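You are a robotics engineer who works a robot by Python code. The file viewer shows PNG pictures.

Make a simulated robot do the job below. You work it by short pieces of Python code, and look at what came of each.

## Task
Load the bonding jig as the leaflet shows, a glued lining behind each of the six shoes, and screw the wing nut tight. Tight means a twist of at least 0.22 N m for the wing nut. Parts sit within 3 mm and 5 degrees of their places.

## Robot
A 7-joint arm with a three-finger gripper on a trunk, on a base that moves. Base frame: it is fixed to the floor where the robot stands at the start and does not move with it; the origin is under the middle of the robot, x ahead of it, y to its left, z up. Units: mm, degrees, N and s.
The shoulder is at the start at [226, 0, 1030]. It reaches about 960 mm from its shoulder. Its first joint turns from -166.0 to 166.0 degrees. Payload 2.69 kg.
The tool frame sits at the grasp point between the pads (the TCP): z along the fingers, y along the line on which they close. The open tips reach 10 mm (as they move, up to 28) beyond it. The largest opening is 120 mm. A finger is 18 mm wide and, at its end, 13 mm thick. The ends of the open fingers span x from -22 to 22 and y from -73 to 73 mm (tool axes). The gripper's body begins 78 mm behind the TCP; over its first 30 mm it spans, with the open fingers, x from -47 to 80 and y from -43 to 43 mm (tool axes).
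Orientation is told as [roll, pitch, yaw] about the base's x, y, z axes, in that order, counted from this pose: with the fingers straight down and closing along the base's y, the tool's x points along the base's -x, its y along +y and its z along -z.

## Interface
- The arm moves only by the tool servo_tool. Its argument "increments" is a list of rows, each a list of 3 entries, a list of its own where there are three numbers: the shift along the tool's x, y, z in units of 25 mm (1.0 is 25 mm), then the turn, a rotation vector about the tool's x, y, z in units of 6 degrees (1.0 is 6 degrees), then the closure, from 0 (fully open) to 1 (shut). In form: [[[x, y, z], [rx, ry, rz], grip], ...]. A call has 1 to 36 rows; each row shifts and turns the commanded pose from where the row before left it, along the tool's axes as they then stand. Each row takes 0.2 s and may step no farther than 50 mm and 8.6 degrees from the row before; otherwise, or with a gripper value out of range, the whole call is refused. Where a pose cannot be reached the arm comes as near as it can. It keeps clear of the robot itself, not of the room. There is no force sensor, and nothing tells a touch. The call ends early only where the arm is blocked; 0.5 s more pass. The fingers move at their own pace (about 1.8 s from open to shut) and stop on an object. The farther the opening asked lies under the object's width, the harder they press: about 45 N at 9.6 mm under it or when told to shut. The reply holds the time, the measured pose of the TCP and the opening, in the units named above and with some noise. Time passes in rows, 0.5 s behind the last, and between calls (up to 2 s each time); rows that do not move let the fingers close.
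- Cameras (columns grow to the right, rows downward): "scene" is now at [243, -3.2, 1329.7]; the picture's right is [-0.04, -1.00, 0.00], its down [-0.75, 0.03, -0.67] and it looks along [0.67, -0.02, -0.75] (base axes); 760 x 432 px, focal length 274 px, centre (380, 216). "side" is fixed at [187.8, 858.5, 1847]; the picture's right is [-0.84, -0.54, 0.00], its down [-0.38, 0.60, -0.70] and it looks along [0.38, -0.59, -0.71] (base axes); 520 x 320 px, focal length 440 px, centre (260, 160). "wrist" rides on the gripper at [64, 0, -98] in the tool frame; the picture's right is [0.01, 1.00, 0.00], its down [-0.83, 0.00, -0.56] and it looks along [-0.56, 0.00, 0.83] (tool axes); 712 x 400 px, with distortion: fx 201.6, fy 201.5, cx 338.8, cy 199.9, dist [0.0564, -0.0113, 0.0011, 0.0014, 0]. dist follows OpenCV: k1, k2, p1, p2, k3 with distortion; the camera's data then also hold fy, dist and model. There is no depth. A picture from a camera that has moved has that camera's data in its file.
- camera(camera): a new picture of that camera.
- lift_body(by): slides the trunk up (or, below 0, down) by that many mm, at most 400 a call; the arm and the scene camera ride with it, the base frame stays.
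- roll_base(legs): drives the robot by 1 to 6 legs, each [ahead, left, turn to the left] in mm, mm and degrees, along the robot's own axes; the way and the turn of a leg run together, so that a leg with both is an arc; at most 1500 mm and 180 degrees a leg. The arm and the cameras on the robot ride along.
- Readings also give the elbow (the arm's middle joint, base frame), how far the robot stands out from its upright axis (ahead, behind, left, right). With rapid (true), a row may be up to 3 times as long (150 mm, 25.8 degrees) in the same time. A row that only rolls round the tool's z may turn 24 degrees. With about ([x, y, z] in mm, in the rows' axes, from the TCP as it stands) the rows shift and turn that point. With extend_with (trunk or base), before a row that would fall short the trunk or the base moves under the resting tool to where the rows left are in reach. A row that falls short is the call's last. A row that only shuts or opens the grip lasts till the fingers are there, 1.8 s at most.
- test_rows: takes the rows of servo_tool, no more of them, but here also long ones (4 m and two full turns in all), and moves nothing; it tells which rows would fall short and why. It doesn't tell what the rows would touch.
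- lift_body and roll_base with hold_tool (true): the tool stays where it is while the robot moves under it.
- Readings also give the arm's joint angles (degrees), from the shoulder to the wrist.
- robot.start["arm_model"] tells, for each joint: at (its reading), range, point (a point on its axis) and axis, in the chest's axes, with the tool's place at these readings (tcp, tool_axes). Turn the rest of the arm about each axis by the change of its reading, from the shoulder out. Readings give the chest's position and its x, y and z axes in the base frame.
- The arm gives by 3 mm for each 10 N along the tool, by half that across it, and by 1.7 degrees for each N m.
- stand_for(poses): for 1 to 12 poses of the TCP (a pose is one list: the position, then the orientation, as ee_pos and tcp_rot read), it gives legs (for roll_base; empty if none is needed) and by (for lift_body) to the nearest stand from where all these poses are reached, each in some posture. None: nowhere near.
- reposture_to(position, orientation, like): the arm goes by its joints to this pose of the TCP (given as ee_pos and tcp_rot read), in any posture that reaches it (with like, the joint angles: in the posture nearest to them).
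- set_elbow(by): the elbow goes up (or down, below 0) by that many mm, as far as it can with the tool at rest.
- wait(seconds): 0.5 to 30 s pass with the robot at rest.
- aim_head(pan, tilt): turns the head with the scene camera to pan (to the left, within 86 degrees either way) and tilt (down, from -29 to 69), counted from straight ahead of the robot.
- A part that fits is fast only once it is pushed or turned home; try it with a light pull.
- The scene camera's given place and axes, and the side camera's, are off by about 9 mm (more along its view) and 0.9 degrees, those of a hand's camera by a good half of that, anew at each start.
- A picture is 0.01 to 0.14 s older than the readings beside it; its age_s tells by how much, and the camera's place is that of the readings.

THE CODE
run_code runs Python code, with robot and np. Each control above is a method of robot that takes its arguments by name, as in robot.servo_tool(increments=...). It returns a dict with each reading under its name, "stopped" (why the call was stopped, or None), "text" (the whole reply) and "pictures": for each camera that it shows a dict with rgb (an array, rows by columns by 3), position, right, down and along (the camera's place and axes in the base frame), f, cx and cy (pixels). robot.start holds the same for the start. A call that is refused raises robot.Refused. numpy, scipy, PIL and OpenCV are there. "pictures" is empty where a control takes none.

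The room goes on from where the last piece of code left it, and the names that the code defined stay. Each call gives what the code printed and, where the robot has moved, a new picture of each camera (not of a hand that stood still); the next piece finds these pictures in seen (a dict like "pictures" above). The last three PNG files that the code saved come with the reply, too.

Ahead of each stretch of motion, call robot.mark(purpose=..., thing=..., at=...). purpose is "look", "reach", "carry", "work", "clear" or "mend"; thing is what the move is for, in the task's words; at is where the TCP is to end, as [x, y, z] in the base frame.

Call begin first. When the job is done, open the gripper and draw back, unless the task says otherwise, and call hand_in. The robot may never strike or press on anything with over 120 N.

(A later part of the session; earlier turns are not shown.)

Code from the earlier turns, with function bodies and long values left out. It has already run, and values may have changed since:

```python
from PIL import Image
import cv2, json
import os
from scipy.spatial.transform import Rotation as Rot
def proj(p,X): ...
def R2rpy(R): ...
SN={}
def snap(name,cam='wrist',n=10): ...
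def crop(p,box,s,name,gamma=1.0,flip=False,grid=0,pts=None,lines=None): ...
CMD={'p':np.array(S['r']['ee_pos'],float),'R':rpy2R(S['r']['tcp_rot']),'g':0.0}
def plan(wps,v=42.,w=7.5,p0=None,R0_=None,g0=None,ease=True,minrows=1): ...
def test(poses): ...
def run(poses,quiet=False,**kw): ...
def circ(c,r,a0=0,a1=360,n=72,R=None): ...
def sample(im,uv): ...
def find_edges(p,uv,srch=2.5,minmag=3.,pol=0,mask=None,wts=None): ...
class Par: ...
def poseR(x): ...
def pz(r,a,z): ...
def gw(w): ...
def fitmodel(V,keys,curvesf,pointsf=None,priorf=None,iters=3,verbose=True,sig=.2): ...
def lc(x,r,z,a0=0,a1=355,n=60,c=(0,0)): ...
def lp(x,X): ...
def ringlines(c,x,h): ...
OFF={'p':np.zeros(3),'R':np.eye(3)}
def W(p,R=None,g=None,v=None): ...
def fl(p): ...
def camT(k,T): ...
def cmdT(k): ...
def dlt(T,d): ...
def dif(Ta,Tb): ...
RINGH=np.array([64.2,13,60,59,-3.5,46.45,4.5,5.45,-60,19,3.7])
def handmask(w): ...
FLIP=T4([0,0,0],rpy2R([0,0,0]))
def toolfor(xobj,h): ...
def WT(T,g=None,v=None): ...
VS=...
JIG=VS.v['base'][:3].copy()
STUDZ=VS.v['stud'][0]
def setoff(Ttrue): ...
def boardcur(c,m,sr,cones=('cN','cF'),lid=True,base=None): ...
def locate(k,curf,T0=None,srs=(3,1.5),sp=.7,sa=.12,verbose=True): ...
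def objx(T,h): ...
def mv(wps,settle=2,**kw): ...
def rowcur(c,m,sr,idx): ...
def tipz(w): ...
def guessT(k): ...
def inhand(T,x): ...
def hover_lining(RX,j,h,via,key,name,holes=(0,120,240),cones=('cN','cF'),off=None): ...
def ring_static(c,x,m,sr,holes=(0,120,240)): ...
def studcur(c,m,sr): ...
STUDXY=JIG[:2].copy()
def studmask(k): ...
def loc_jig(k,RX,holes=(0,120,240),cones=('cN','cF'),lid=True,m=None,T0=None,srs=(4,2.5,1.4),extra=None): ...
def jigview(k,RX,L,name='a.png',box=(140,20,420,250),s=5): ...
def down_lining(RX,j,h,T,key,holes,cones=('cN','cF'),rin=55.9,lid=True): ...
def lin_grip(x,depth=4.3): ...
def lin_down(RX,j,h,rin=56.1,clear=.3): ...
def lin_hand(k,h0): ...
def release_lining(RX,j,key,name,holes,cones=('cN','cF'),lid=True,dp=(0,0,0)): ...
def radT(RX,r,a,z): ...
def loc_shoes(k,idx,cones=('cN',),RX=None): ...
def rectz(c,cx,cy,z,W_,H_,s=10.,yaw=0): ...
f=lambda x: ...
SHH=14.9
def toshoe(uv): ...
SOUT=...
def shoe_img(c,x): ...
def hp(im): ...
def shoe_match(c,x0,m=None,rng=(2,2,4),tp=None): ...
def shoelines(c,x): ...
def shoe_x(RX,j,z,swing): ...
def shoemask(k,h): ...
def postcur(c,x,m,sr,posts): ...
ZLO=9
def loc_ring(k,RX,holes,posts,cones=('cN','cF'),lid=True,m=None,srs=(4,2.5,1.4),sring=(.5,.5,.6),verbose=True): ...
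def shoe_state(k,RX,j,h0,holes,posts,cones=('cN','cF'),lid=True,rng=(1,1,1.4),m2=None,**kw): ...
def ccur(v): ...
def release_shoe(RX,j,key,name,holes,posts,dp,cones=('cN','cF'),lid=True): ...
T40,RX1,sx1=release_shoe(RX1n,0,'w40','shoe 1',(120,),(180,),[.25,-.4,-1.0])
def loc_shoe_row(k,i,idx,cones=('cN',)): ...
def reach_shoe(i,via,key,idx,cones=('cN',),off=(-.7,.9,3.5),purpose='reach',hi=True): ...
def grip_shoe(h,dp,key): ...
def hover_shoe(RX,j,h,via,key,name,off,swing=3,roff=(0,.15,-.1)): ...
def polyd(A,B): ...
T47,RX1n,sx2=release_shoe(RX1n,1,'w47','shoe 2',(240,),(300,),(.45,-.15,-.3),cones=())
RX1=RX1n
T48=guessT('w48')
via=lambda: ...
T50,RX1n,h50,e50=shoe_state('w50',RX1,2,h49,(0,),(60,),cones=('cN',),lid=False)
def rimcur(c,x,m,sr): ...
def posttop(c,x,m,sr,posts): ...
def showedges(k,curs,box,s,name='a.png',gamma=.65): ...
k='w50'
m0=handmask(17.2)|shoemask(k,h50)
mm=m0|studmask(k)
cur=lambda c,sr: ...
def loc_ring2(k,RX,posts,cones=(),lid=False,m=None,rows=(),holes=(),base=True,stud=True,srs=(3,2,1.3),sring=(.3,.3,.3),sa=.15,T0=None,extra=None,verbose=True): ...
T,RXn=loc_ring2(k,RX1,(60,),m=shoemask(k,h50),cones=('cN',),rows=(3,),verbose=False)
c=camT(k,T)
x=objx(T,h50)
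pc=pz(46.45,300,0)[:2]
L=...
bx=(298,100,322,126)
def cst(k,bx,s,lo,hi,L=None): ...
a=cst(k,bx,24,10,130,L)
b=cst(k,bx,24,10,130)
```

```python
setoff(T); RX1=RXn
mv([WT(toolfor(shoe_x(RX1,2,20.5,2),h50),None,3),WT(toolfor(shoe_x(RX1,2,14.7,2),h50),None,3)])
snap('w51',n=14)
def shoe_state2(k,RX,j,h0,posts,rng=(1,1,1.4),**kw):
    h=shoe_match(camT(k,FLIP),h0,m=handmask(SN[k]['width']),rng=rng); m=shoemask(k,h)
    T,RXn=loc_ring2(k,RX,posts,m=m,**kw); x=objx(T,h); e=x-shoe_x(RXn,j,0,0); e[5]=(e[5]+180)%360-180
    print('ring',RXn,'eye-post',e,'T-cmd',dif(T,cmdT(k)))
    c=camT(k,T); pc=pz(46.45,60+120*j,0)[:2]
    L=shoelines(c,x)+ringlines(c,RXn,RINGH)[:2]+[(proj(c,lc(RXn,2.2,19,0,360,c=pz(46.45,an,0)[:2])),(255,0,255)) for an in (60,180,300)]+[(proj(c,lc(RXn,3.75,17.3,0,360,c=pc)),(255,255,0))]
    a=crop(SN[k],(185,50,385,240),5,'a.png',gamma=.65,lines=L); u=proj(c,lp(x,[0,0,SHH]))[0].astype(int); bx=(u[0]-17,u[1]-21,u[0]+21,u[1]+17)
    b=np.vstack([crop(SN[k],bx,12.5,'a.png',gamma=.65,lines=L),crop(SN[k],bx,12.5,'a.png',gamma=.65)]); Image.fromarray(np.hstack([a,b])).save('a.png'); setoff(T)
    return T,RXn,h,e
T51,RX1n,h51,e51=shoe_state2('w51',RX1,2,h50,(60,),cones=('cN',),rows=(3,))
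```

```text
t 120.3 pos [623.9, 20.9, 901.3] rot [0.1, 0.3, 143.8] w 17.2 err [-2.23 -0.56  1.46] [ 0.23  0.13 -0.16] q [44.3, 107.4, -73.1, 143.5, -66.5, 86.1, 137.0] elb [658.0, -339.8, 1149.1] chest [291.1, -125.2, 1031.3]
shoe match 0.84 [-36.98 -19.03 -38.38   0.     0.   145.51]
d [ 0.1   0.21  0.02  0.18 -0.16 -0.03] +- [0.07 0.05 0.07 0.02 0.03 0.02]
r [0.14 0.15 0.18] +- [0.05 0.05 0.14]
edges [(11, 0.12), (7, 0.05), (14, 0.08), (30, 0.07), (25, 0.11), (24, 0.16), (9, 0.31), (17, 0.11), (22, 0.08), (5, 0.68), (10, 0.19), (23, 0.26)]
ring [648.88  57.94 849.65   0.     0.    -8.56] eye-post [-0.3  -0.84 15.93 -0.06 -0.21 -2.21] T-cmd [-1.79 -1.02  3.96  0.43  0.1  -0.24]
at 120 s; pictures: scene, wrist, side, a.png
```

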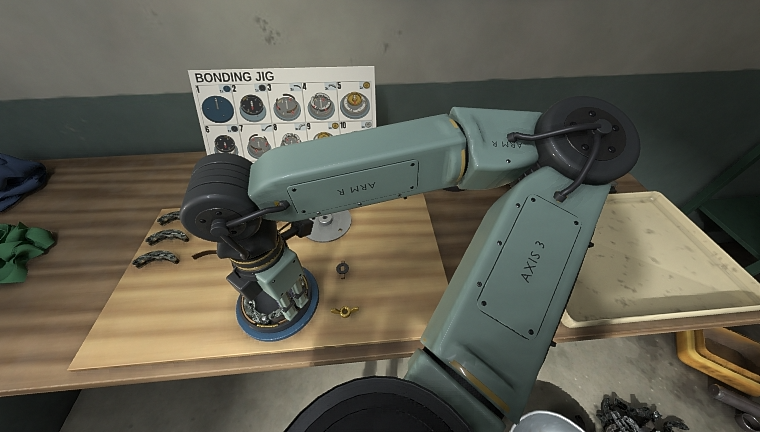

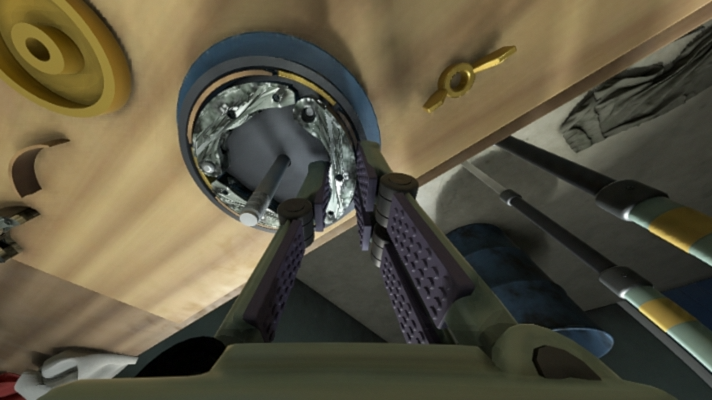

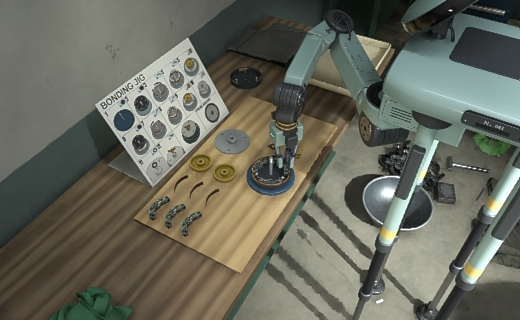

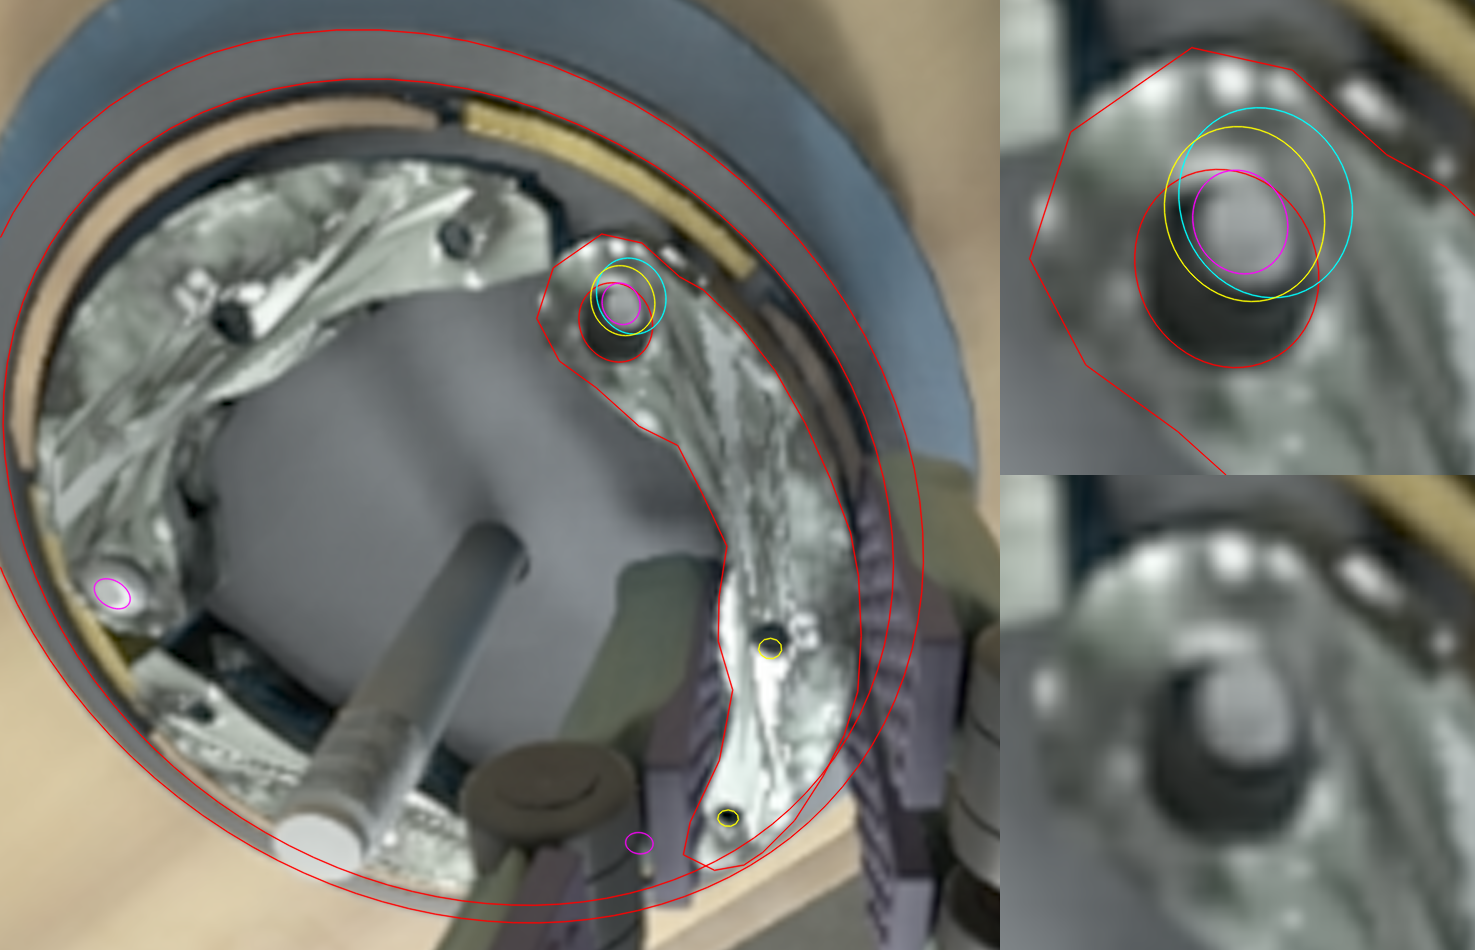

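```python
c=camT('w51',T51); x3=objx(T51,h51); m=handmask(17.2)|shoemask('w51',h51)|studmask('w51')
s1=shoe_match(c,sx1,m=m,rng=(1,1,1.4)); print(s1-shoe_x(RX1n,0,0,0))
for sw in (0,1,2): 
    x=shoe_x(RX1n,2,0,sw); print(sw,polyd(x,s1),polyd(x,sx2))
c2=dict(c); 
L=shoelines(c,s1)+[(proj(c,lp(x3,SOUT-[0,0,SHH])),(0,255,255))]
crop(SN['w51'],(270,70,340,130),14,'a.png',gamma=.7,lines=L);
```

```text
shoe match 0.84 [678.44  94.39 849.65   0.     0.    48.82]
[ 0.61  0.12  0.    0.    0.   -2.62]
0 0.0 0.0
1 0.0 0.0
2 0.0 0.0
at 120 s; pictures: a.png
```

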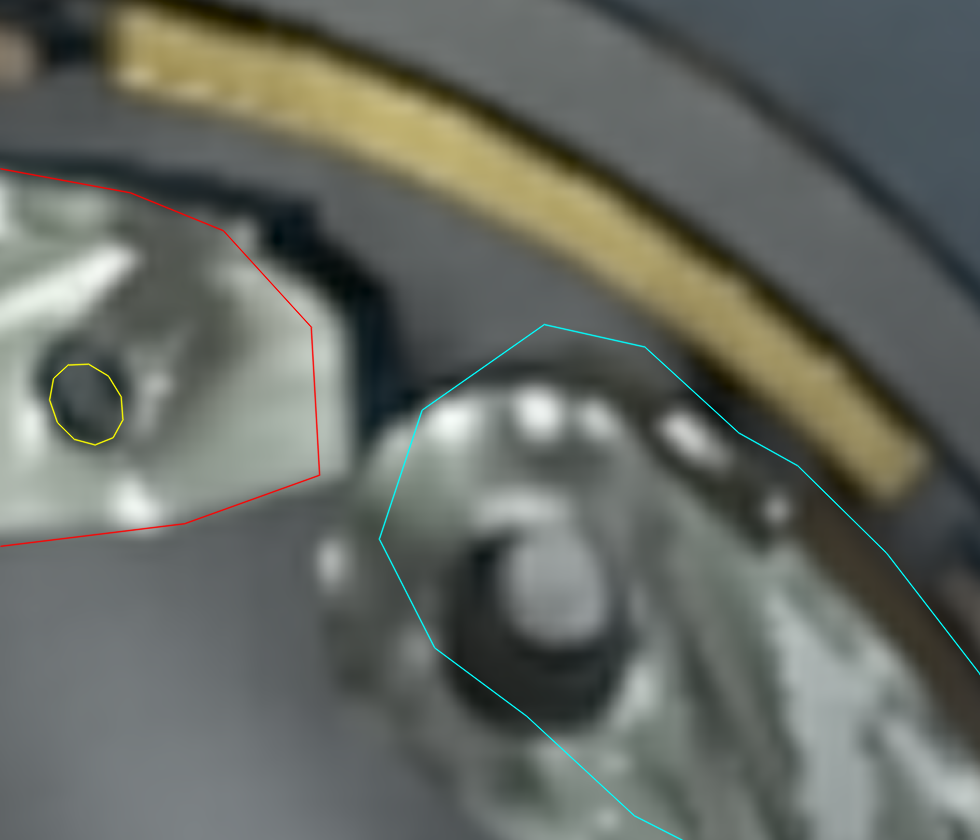

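```python
RXt=RX1n+[-.4,0,0,0,0,0]
mv([WT(toolfor(shoe_x(RXt,2,14.7,2),h51),None,2),WT(toolfor(shoe_x(RXt,2,10.5,1.6),h51),None,3),WT(toolfor(shoe_x(RXt,2,7.6,0.2),h51),None,2.5)])
snap('w52',n=14)
T52,RX1n,h52,e52=shoe_state2('w52',RX1n,2,h51,(60,),cones=('cN',),rows=(3,))
```

```text
t 122.0 pos [623.9, 20.8, 891.9] rot [0.3, 0.2, 145.7] w 17.2 err [-2.07 -0.02  0.23] [ 0.07  0.1  -0.27] q [44.0, 106.8, -74.5, 143.8, -67.8, 85.7, 135.5] elb [660.9, -336.5, 1142.8] chest [291.1, -125.3, 1031.3]
shoe match 0.83 [-36.99 -19.02 -38.38   0.     0.   145.49]
d [ 0.16  0.65  0.2   0.16 -0.1  -0.19] +- [0.07 0.05 0.05 0.02 0.04 0.01]
r [-0.05 -0.07  0.08] +- [0.04 0.05 0.12]
edges [(7, 0.11), (3, 0.05), (11, 0.07), (35, 0.07), (29, 0.11), (24, 0.23), (9, 0.37), (17, 0.08), (5, 0.14), (5, 0.61), (10, 0.13), (22, 0.36)]
ring [648.83  57.88 849.65   0.     0.    -8.48] eye-post [-0.12  0.01  7.79 -0.16 -0.01 -0.57] T-cmd [-1.48 -0.74  4.13  0.27  0.09 -0.51]
at 122 s; pictures: scene, wrist, side, a.png
```

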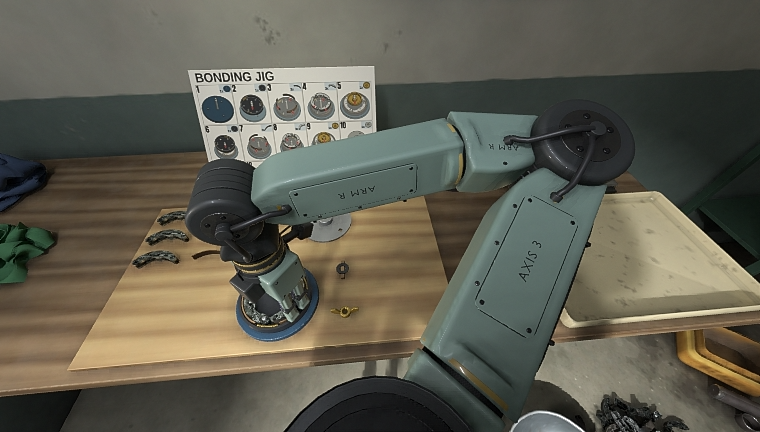

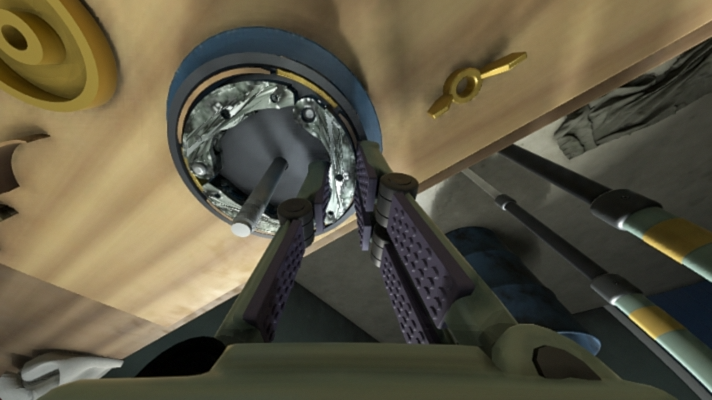

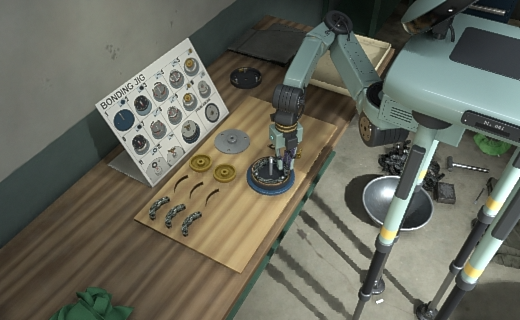

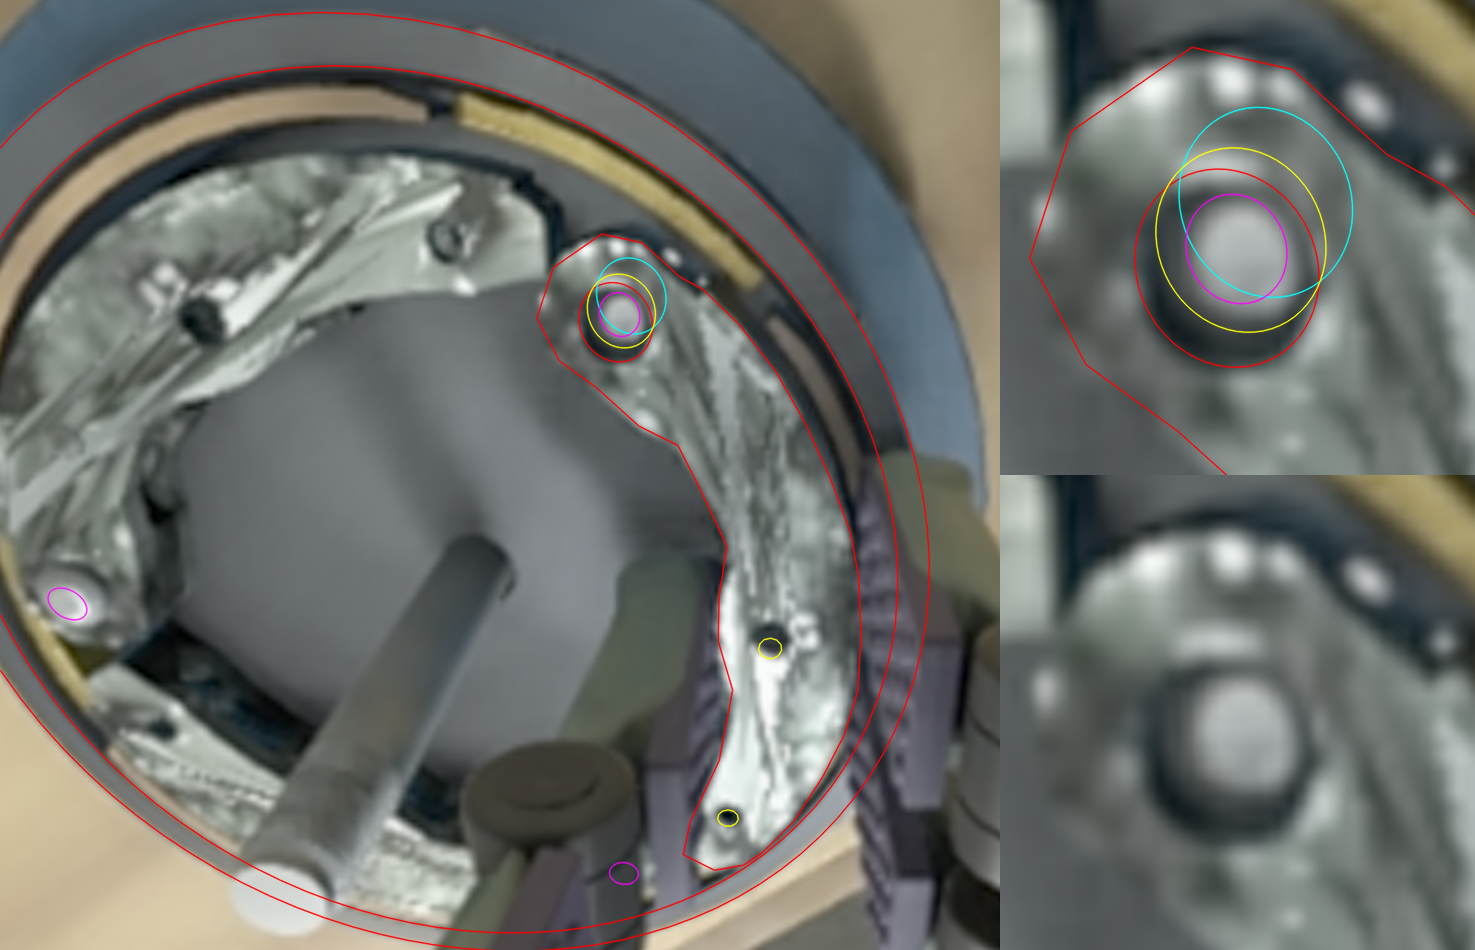

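```python
def release_shoe2(RX,j,key,name,posts,dp,**kw):
    p,R=CMD['p']+np.array(dp,float),CMD['R'].copy()
    robot.mark(purpose='clear',thing=name,at=fl(p+[0,0,25]))
    run(([(p,R,1.0)] if np.any(dp) else [])+[(p,R,gw(21.5)),(p+[0,0,.6],R,gw(25.5)),(p+[0,0,.6],R,gw(25.5))])
    snap(key,n=14); x0=shoe_x(RX,j,0,0); T=guessT(key); m=shoemask(key,inhand(T,x0))
    T,RXn=loc_ring2(key,RX,posts,m=m,**kw); c=camT(key,T); x=shoe_match(c,shoe_x(RXn,j,0,0),m=handmask(SN[key]['width']),rng=(1,1,2.7))
    e=x-shoe_x(RXn,j,0,0); print('shoe vs place',e); L=shoelines(c,x)+ringlines(c,RXn,RINGH)[:2]+ringlines(c,RXn,RINGH)[5:]
    a=crop(SN[key],(275,80,385,240),6,'a.png',gamma=.65,lines=L); b=crop(SN[key],(275,80,385,240),6,'a.png',gamma=.65); Image.fromarray(np.hstack([a,b])).save('a.png'); setoff(T); return T,RXn,x
T53,RX1n,sx3=release_shoe2(RX1n,2,'w53','shoe 3',(60,),(0,0,-.4),cones=('cN',),rows=(3,))
```

```text
t 123.3 pos [624.5, 20.1, 894.9] rot [0.3, 0.2, 145.7] w 25.1 err [-1.47 -0.72  3.03] [ 0.07  0.1  -0.27] q [44.3, 106.8, -74.3, 143.8, -67.6, 85.8, 135.3] elb [663.3, -339.7, 1145.4] chest [291.1, -125.3, 1031.3]
d [-0.23  0.16 -0.4   0.25 -0.06 -0.12] +- [0.07 0.05 0.05 0.02 0.03 0.02]
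r [ 0.06  0.03 -0.18] +- [0.04 0.04 0.17]
edges [(7, 0.08), (3, 0.08), (14, 0.06), (38, 0.11), (26, 0.14), (24, 0.15), (9, 0.43), (17, 0.12), (5, 0.18), (5, 0.75), (7, 0.1), (23, 0.34)]
shoe match 0.84 [665.38  14.49 849.65   0.     0.   290.66]
shoe vs place [-0.42 -0.16  0.    0.    0.   -0.68]
at 123 s; pictures: scene, wrist, side, a.png
```

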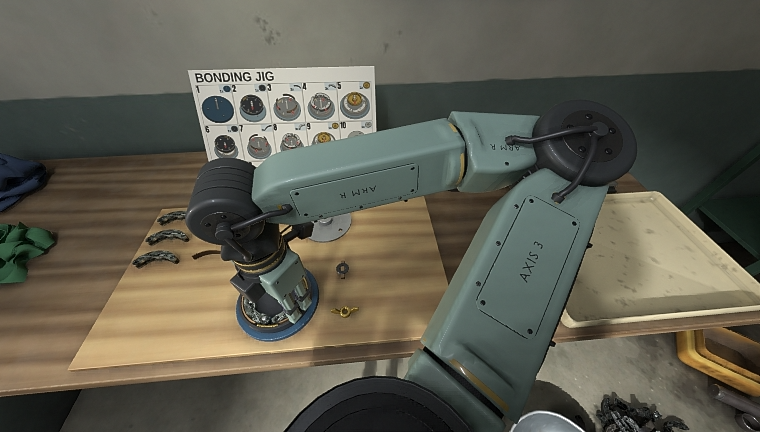

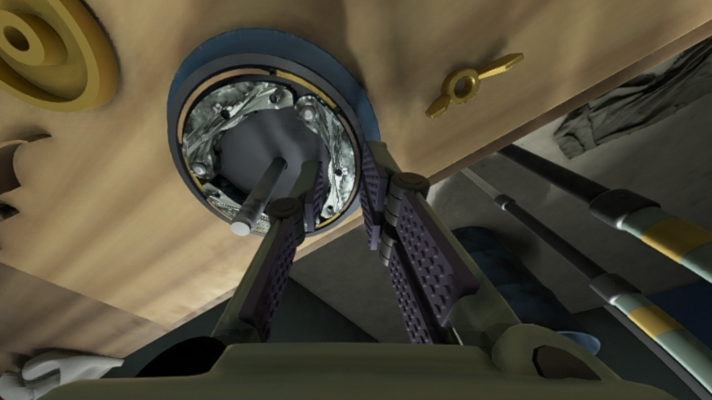

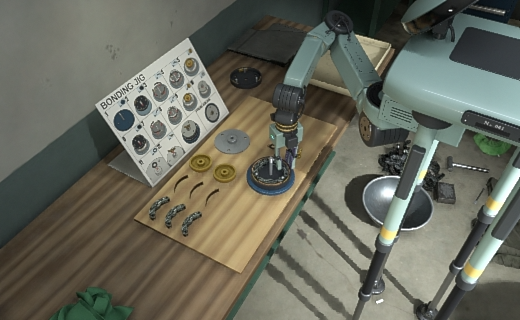

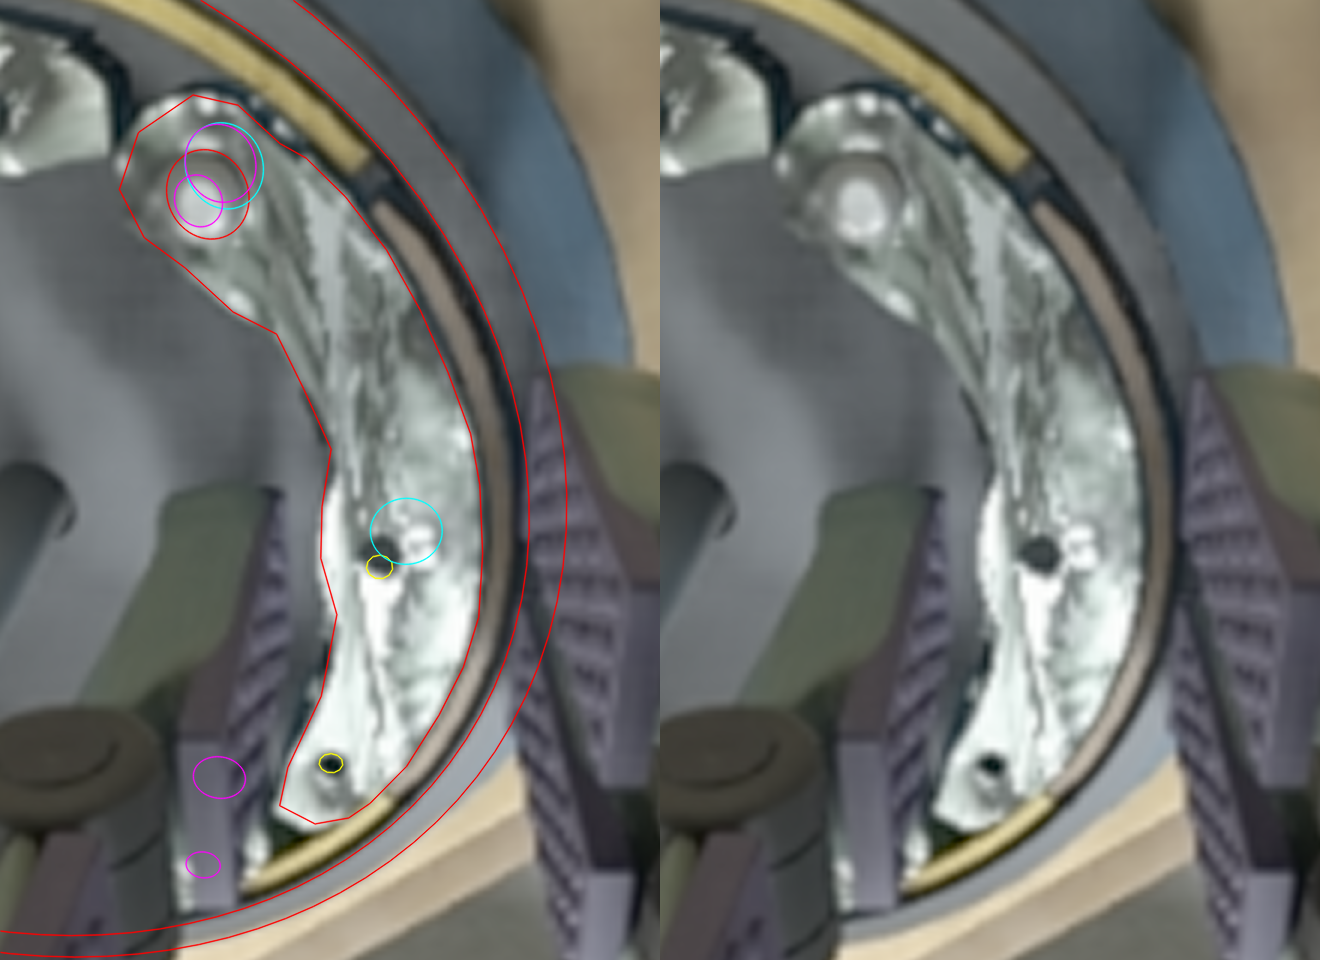

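```python
RX1=RX1n; CONE=VS.v['cone']; cN=VS.v['cN']
yawc=RX1[5]+60+200-90-360; print(yawc)
pg=np.r_[cN,847.5-4.5+tipz(73)]; print(pg)
robot.mark(purpose='reach',thing='cone 1',at=fl(pg))
p0=CMD['p'].copy(); OFF['p']=np.array([-1.3,-.8,3.3]); OFF['R']=Rot.from_rotvec(np.radians([.3,.2,-.2])).as_matrix()
ps=plan([(p0+[0,0,20],None,gw(25.5),14),(p0+[0,0,62],None,gw(27),28),W([690,65,962],[0,0,-208],gw(60)),W([760,112,925],[0,0,yawc],gw(88)),W(pg+[0,0,22],[0,0,yawc],gw(88),26),W(pg,[0,0,yawc],gw(88),11)],v=36,w=8.3)
test(ps); run(ps+[ps[-1]]*2); snap('w54',n=12);
def conecur(c,x,m,sr):
    cp=poseR(x).T@(c['position']-x[:3]); a=np.degrees(np.arctan2(-cp[1],-cp[0])); kw=dict(mask=m,srch=sr); k2=dict(mask=m,srch=min(sr,2.))
    return [(c,lc(x,36.48,0,a-100,a+100,40),kw),(c,lc(x,30.99,0,a-60,a+60,20),k2),(c,lc(x,30.99,0,a+125,a+235,20),k2),(c,lc(x,5.45,0,0,350,16),dict(mask=m,srch=min(sr,2.5))),(c,lc(x,12.04,0,a-70,a+70,14),k2)]
def conelines(c,x): return [(proj(c,lc(x,r,z,0,360,90)),col) for r,z,col in ((36.48,0,(255,0,0)),(30.99,0,(255,0,0)),(12.04,0,(255,0,0)),(5.45,0,(255,0,0)),(34,-15,(0,255,255)))]
def cone_in_hand(k,h0,srs=(5,3,1.5),pr=(3,3,1.5,.5,.5),pic='a.png'):
    c=camT(k,FLIP); m=handmask(SN[k]['width']); Vv=Par(a=h0[:5])
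    for sr in srs: fitmodel(Vv,['a'],lambda v:conecur(c,np.r_[v['a'],0],m,sr),None,lambda v:(v['a']-h0[:5])/np.array(pr),iters=2,verbose=sr==srs[-1])
    h=np.r_[Vv.v['a'],0]; crop(SN[k],(220,90,460,270),5,pic,gamma=.8,lines=conelines(c,h)); return h
T54=guessT('w54'); h0=inhand(T54,np.r_[cN,847.5,0,0,0]); h0[5]=0; print(h0); h54=cone_in_hand('w54',h0)
```

```text
-198.65774679805952
[776.74 123.56 866.79]
14 rows: every row is in reach
t 126.6 pos [776.4, 123.5, 865.4] rot [0.4, 0.3, 161.4] w 87.9 err [-1.64 -0.86  1.91] [-0.17  0.04 -0.14] q [23.7, 102.1, -87.7, 111.3, -78.0, 88.2, 106.2] elb [726.9, -235.6, 1108.7] chest [291.3, -123.6, 1029.6]
[  0.49  -0.59 -20.14  -0.34  -0.11   0.  ]
a [  1.71   0.31 -19.66  -0.4    0.06] +- [0.06 0.04 0.11 0.15 0.15]
edges [(40, 0.08), (20, 0.22), (18, 0.19), (16, 0.11), (11, 0.11)]
at 127 s; pictures: scene, wrist, side, a.png
```

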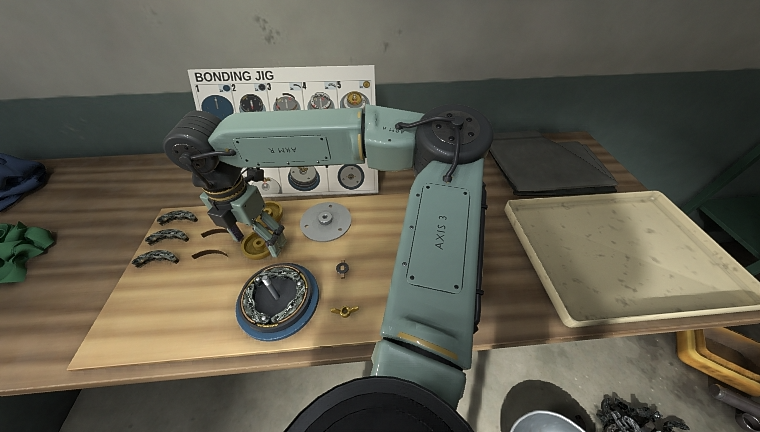

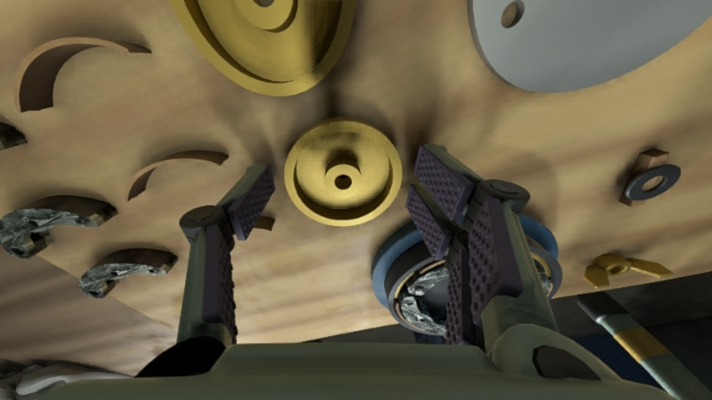

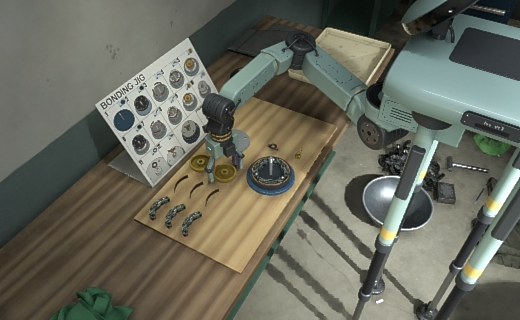

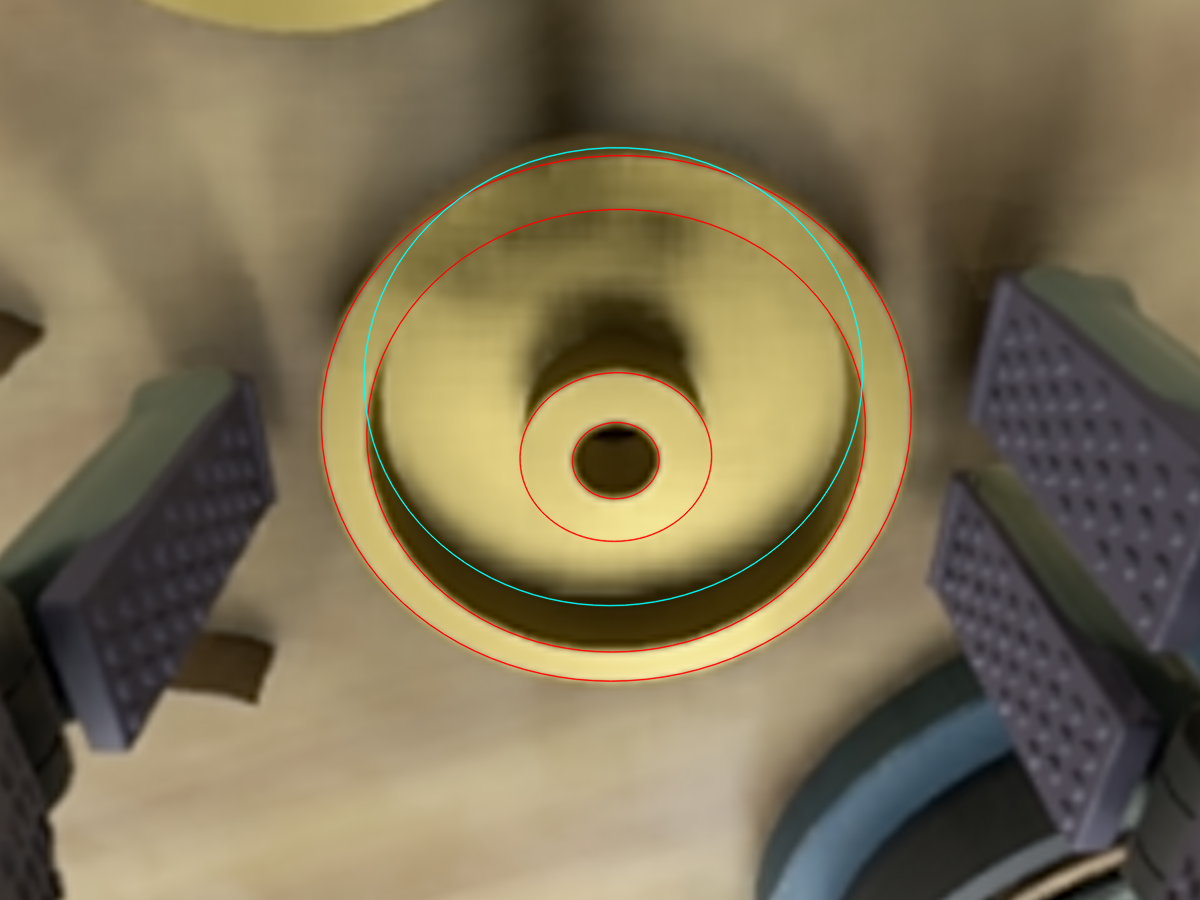

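```python
def polarimg(c,ctr,z,rs,angs):
    G=np.stack([np.outer(rs,np.cos(np.radians(angs)))+ctr[0],np.outer(rs,np.sin(np.radians(angs)))+ctr[1],np.full((len(rs),len(angs)),z)],-1)
    return sample(c['f32'],proj(c,G.reshape(-1,3)).reshape(len(rs),len(angs),2))
ims=[]
for k,cn in (('w54','cN'),('w54','cF'),('w50','cN'),('w46','cN'),('w46','cF'),('w48','cN')):
    T=SN[k].get('T') if k not in('w54','w48') else (dlt(T54,np.r_[T54[:3,:3]@FLIP[:3,:3].T@(h0-h54)[:3],0,0,0]) if k=='w54' else T48)
    c=camT(k,T); cc=VS.v[cn]; x=np.r_[cc,847.5,0,0,0]
    uv=proj(c,np.vstack([lc(x,37,0),lc(x,37,-15)])); b=(int(uv[:,0].min()-5),int(uv[:,1].min()-5),int(uv[:,0].max()+5),int(uv[:,1].max()+5)); b=(max(b[0],0),max(b[1],0),min(b[2],712),min(b[3],400))
    print(k,cn,b)
    L=[(proj(c,lc(x,r,z,0,360,90)),col) for r,z,col in ((36.48,0,(255,0,0)),(34,-15,(0,255,255)))]
    s=min(600/(b[2]-b[0]),480/(b[3]-b[1])); o=crop(SN[k],b,s,'t.png',gamma=.7,lines=L); im=np.zeros((480,600,3),np.uint8); im[:o.shape[0],:o.shape[1]]=o; ims.append(im)
Image.fromarray(np.vstack([np.hstack(ims[:3]),np.hstack(ims[3:])])).save('a.png')
os.remove('t.png') if 'os' in globals() else None
```

```text
w54 cN (277, 108, 407, 231)
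w54 cF (142, 0, 363, 101)
w50 cN (0, 0, 149, 117)
w46 cN (263, 243, 340, 305)
w46 cF (247, 287, 315, 338)
w48 cN (375, 290, 454, 346)
at 127 s; pictures: a.png
```

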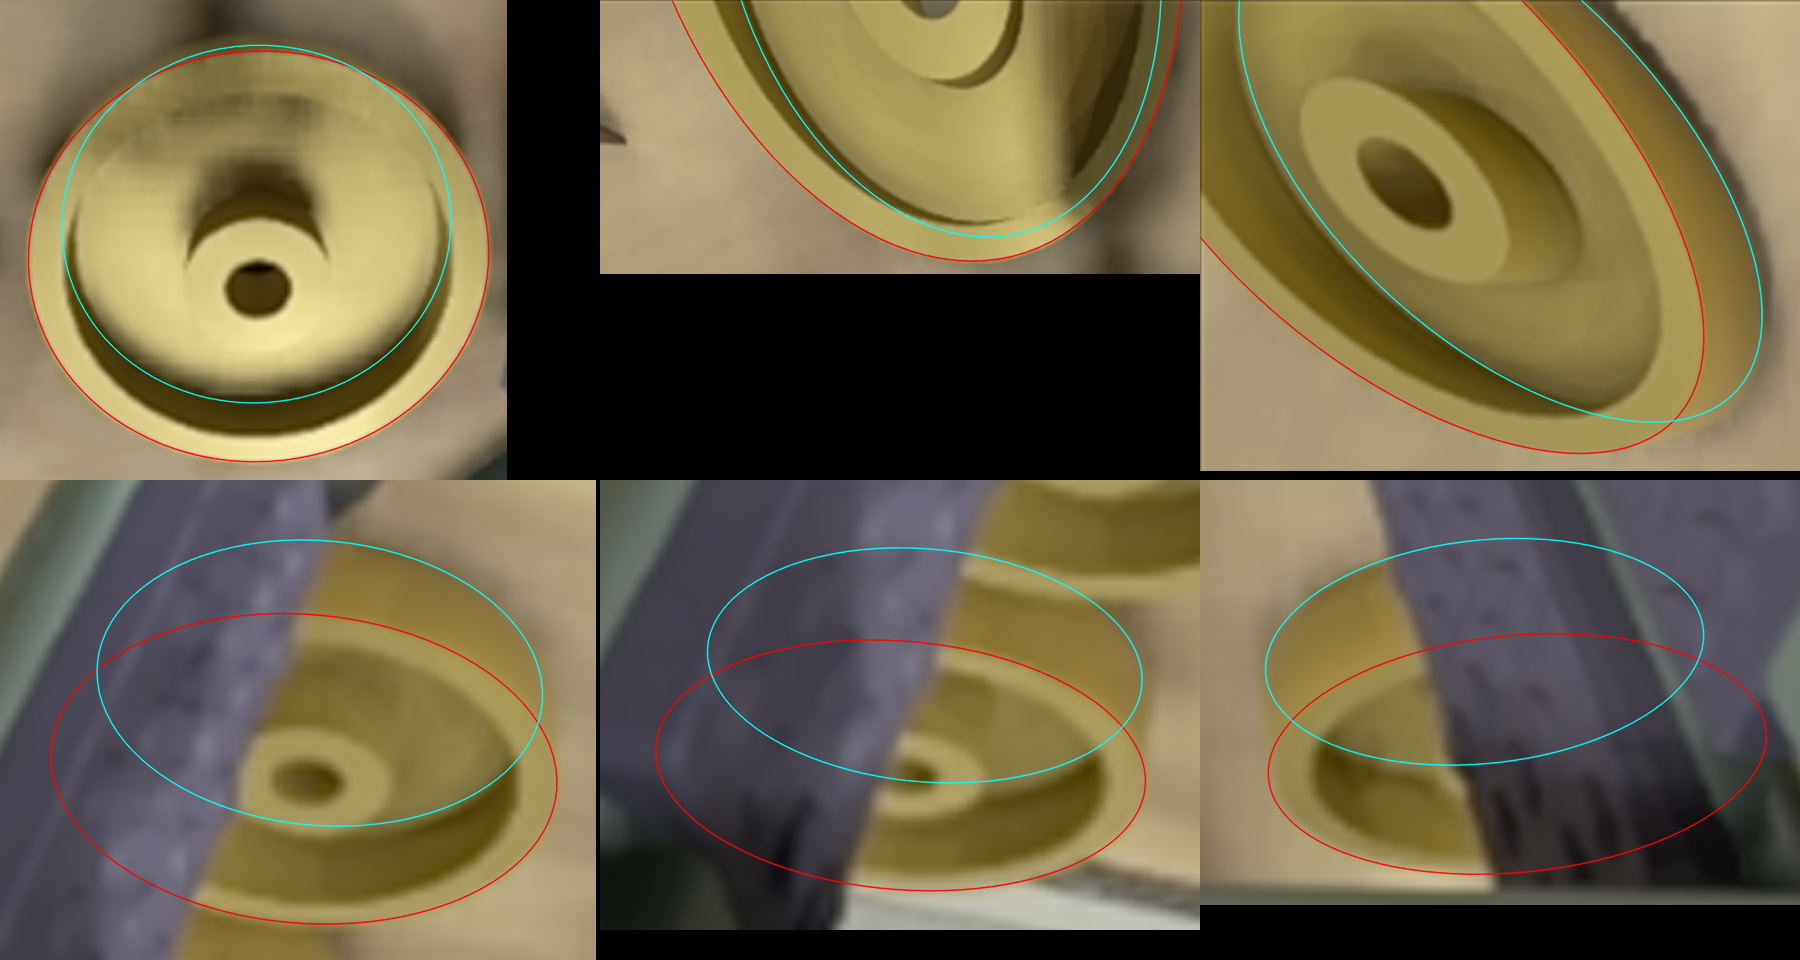

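```python
dp=T54[:3,:3]@FLIP[:3,:3].T@np.r_[h54[:2],0]; print(dp); setoff(dlt(T54,np.r_[T54[:3,:3]@FLIP[:3,:3].T@(h0-h54)[:3],0,0,0])); print(OFF['p'])
p=CMD['p']+dp+[0,0,-.6]; R=CMD['R'].copy()
r=run([(p,R,gw(80)),(p,R,gw(62)),(p,R,gw(62)),(p,R,gw(62))])
snap('w55',n=12); h55=cone_in_hand('w55',np.r_[0,0,h54[2]+.6,0,0,0])
```

```text
[-1.72  0.26 -0.  ]
[ 0.42 -0.93  3.67]
t 128.1 pos [775.8, 123.6, 863.6] rot [0.4, 0.3, 161.4] w 72.0 err [-0.52 -1.01  0.71] [-0.17  0.04 -0.14] q [23.7, 102.1, -87.8, 111.7, -78.0, 88.0, 106.6] elb [726.9, -235.6, 1108.7] chest [291.3, -123.7, 1029.6]
a [ -0.12  -0.04 -19.08  -0.41  -0.02] +- [0.07 0.03 0.17 0.15 0.2 ]
edges [(26, 0.1), (20, 0.19), (19, 0.09), (16, 0.06), (8, 0.13)]
at 128 s; pictures: scene, wrist, side, a.png
```

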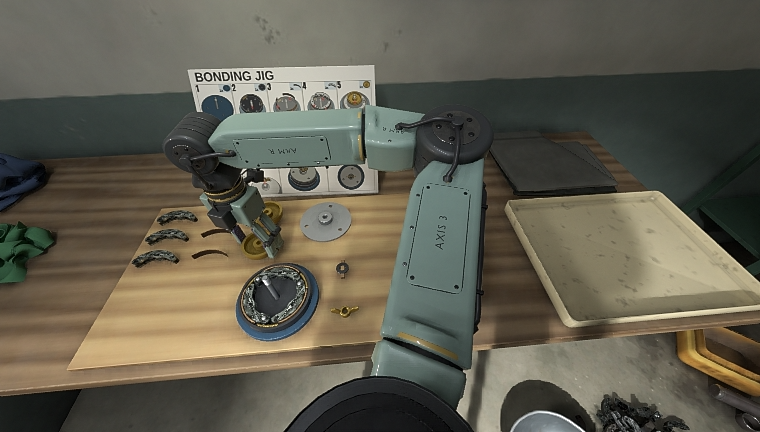

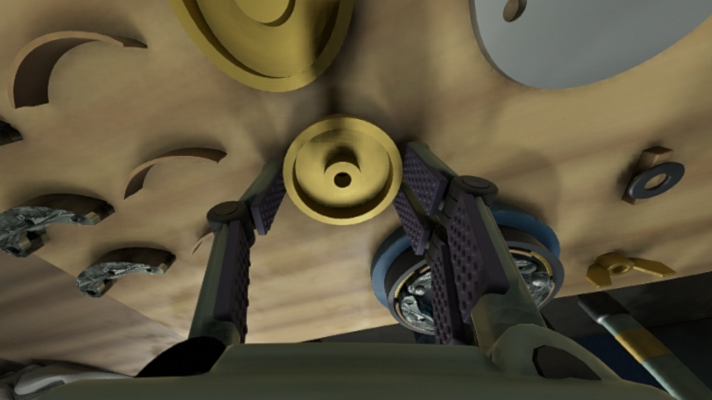

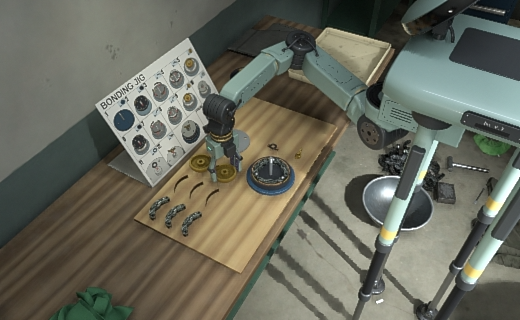

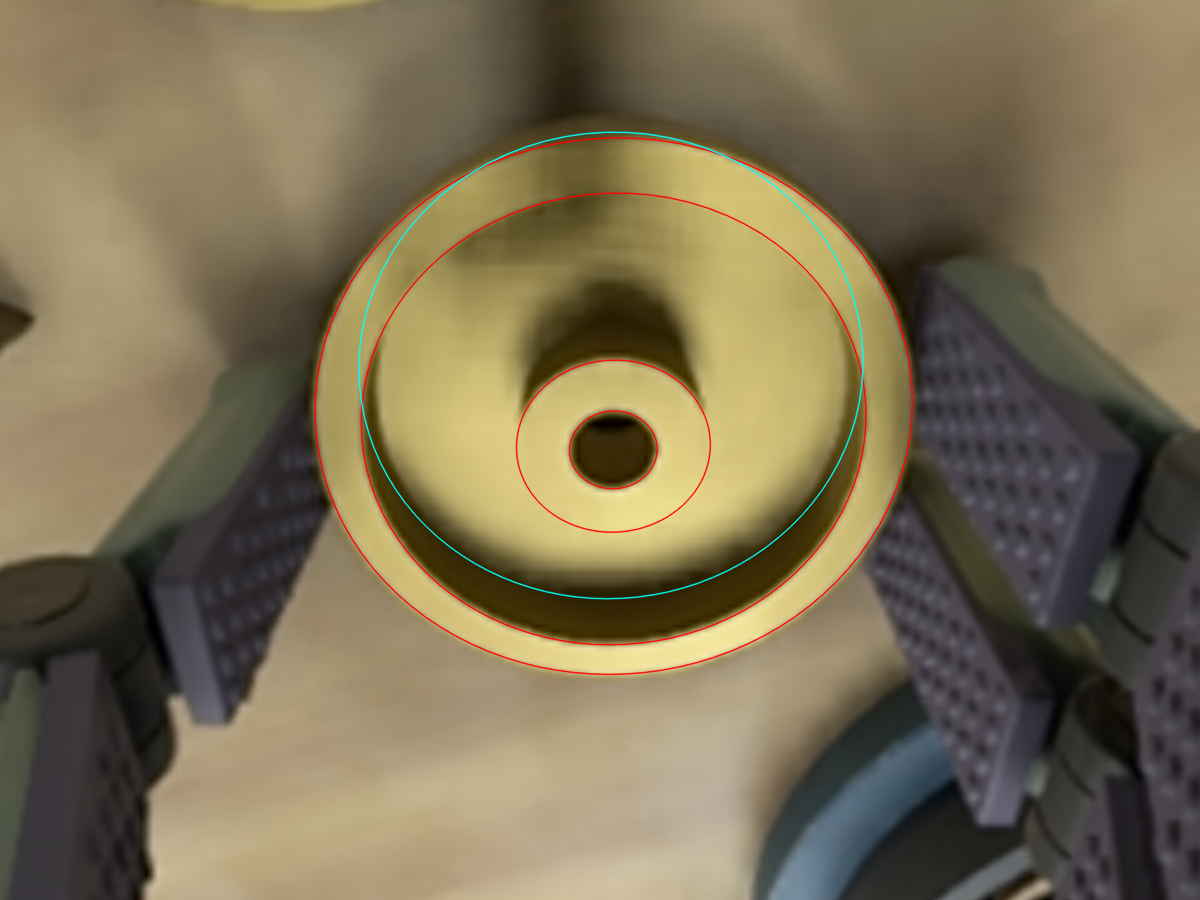

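```python
print(STUDXY,JIG)
hC=h55.copy()
def cone_x(z,yaw=None,xy=None): return np.r_[STUDXY if xy is None else xy,z,0,0,yawc if yaw is None else yaw]
Th=toolfor(cone_x(STUDZ+15+2.5),hC); print(Th[:3,3],R2rpy(Th[:3,:3]))
robot.mark(purpose='carry',thing='cone 1',at=fl([*JIG[:2],891]))
p0=CMD['p'].copy(); OFF['p']=np.array([-1.0,-.9,3.3]); OFF['R']=Rot.from_rotvec(np.radians([.2,.1,-.2])).as_matrix()
ps=plan([(p0+[0,0,22],None,None,14),W([742,105,950],Th[:3,:3]),W([700,84,969],Th[:3,:3]),W(Th[:3,3]+[0,0,9],Th[:3,:3]),WT(Th,None,8)],v=32); run(ps+[ps[-1]]*2)
snap('w56',n=16); h56=cone_in_hand('w56',hC,srs=(3,1.5))
def conemask(k,h):
    m=np.zeros((400,712),np.uint8); c=camT(k,FLIP)
    cv2.fillConvexPoly(m,cv2.convexHull(np.round(proj(c,np.vstack([lc(h,37.5,0),lc(h,37.5,-15)]))).astype(np.int32)),1); return cv2.dilate(m,np.ones((3,3),np.uint8))>0
T56,RXn=loc_ring2('w56',RX1,(),m=conemask('w56',h56),cones=('cF',),lid=True,rows=(3,4),stud=False)
x=objx(T56,h56); print('cone',x,'bottom hole - stud',lp(x,[0,0,-15])-np.r_[STUDXY,STUDZ],'T-cmd',dif(T56,cmdT('w56')),RXn)
showedges('w56',SN['w56']['cur'],(100,0,600,280),3,name='b.png')
```

```text
[649.28  57.52] [649.28  57.52 846.11]
[649.19  57.66 957.77] [  0.41   0.02 161.34]
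t 130.8 pos [649.6, 57.7, 956.2] rot [0.4, 0.3, 161.5] w 72.0 err [-0.59 -0.86  1.73] [ 0.12 -0.17 -0.04] q [36.7, 108.6, -68.0, 132.5, -61.5, 93.1, 118.8] elb [683.6, -300.8, 1157.2] chest [291.4, -123.6, 1029.4]
a [ -0.08  -0.06 -19.25  -0.47  -0.39] +- [0.08 0.04 0.17 0.17 0.22]
edges [(26, 0.12), (20, 0.22), (18, 0.16), (16, 0.08), (13, 0.11)]
d [-0.35  0.25  0.01  0.34 -0.   -0.18] +- [0.06 0.12 0.15 0.04 0.03 0.02]
r [-0.39 -0.14 -0.  ] +- [0.05 0.07 0.3 ]
edges [(3, 1.17), (4, 0.77), (0, None), (0, None), (0, None), (0, None), (0, None), (20, 0.12), (32, 0.09), (28, 0.11), (19, 0.25), (21, 0.15), (5, 0.25), (3, 0.12), (2, 0.06), (0, None), (27, 0.09)]
cone [649.49  57.33 939.3    0.44   0.27 161.21] bottom hole - stud [ 0.14 -0.08  3.1 ] T-cmd [-0.78 -1.21  4.07  0.46  0.03 -0.33] [648.5   57.77 849.65   0.     0.    -8.66]
at 131 s; pictures: scene, wrist, side, a.png, b.png
```

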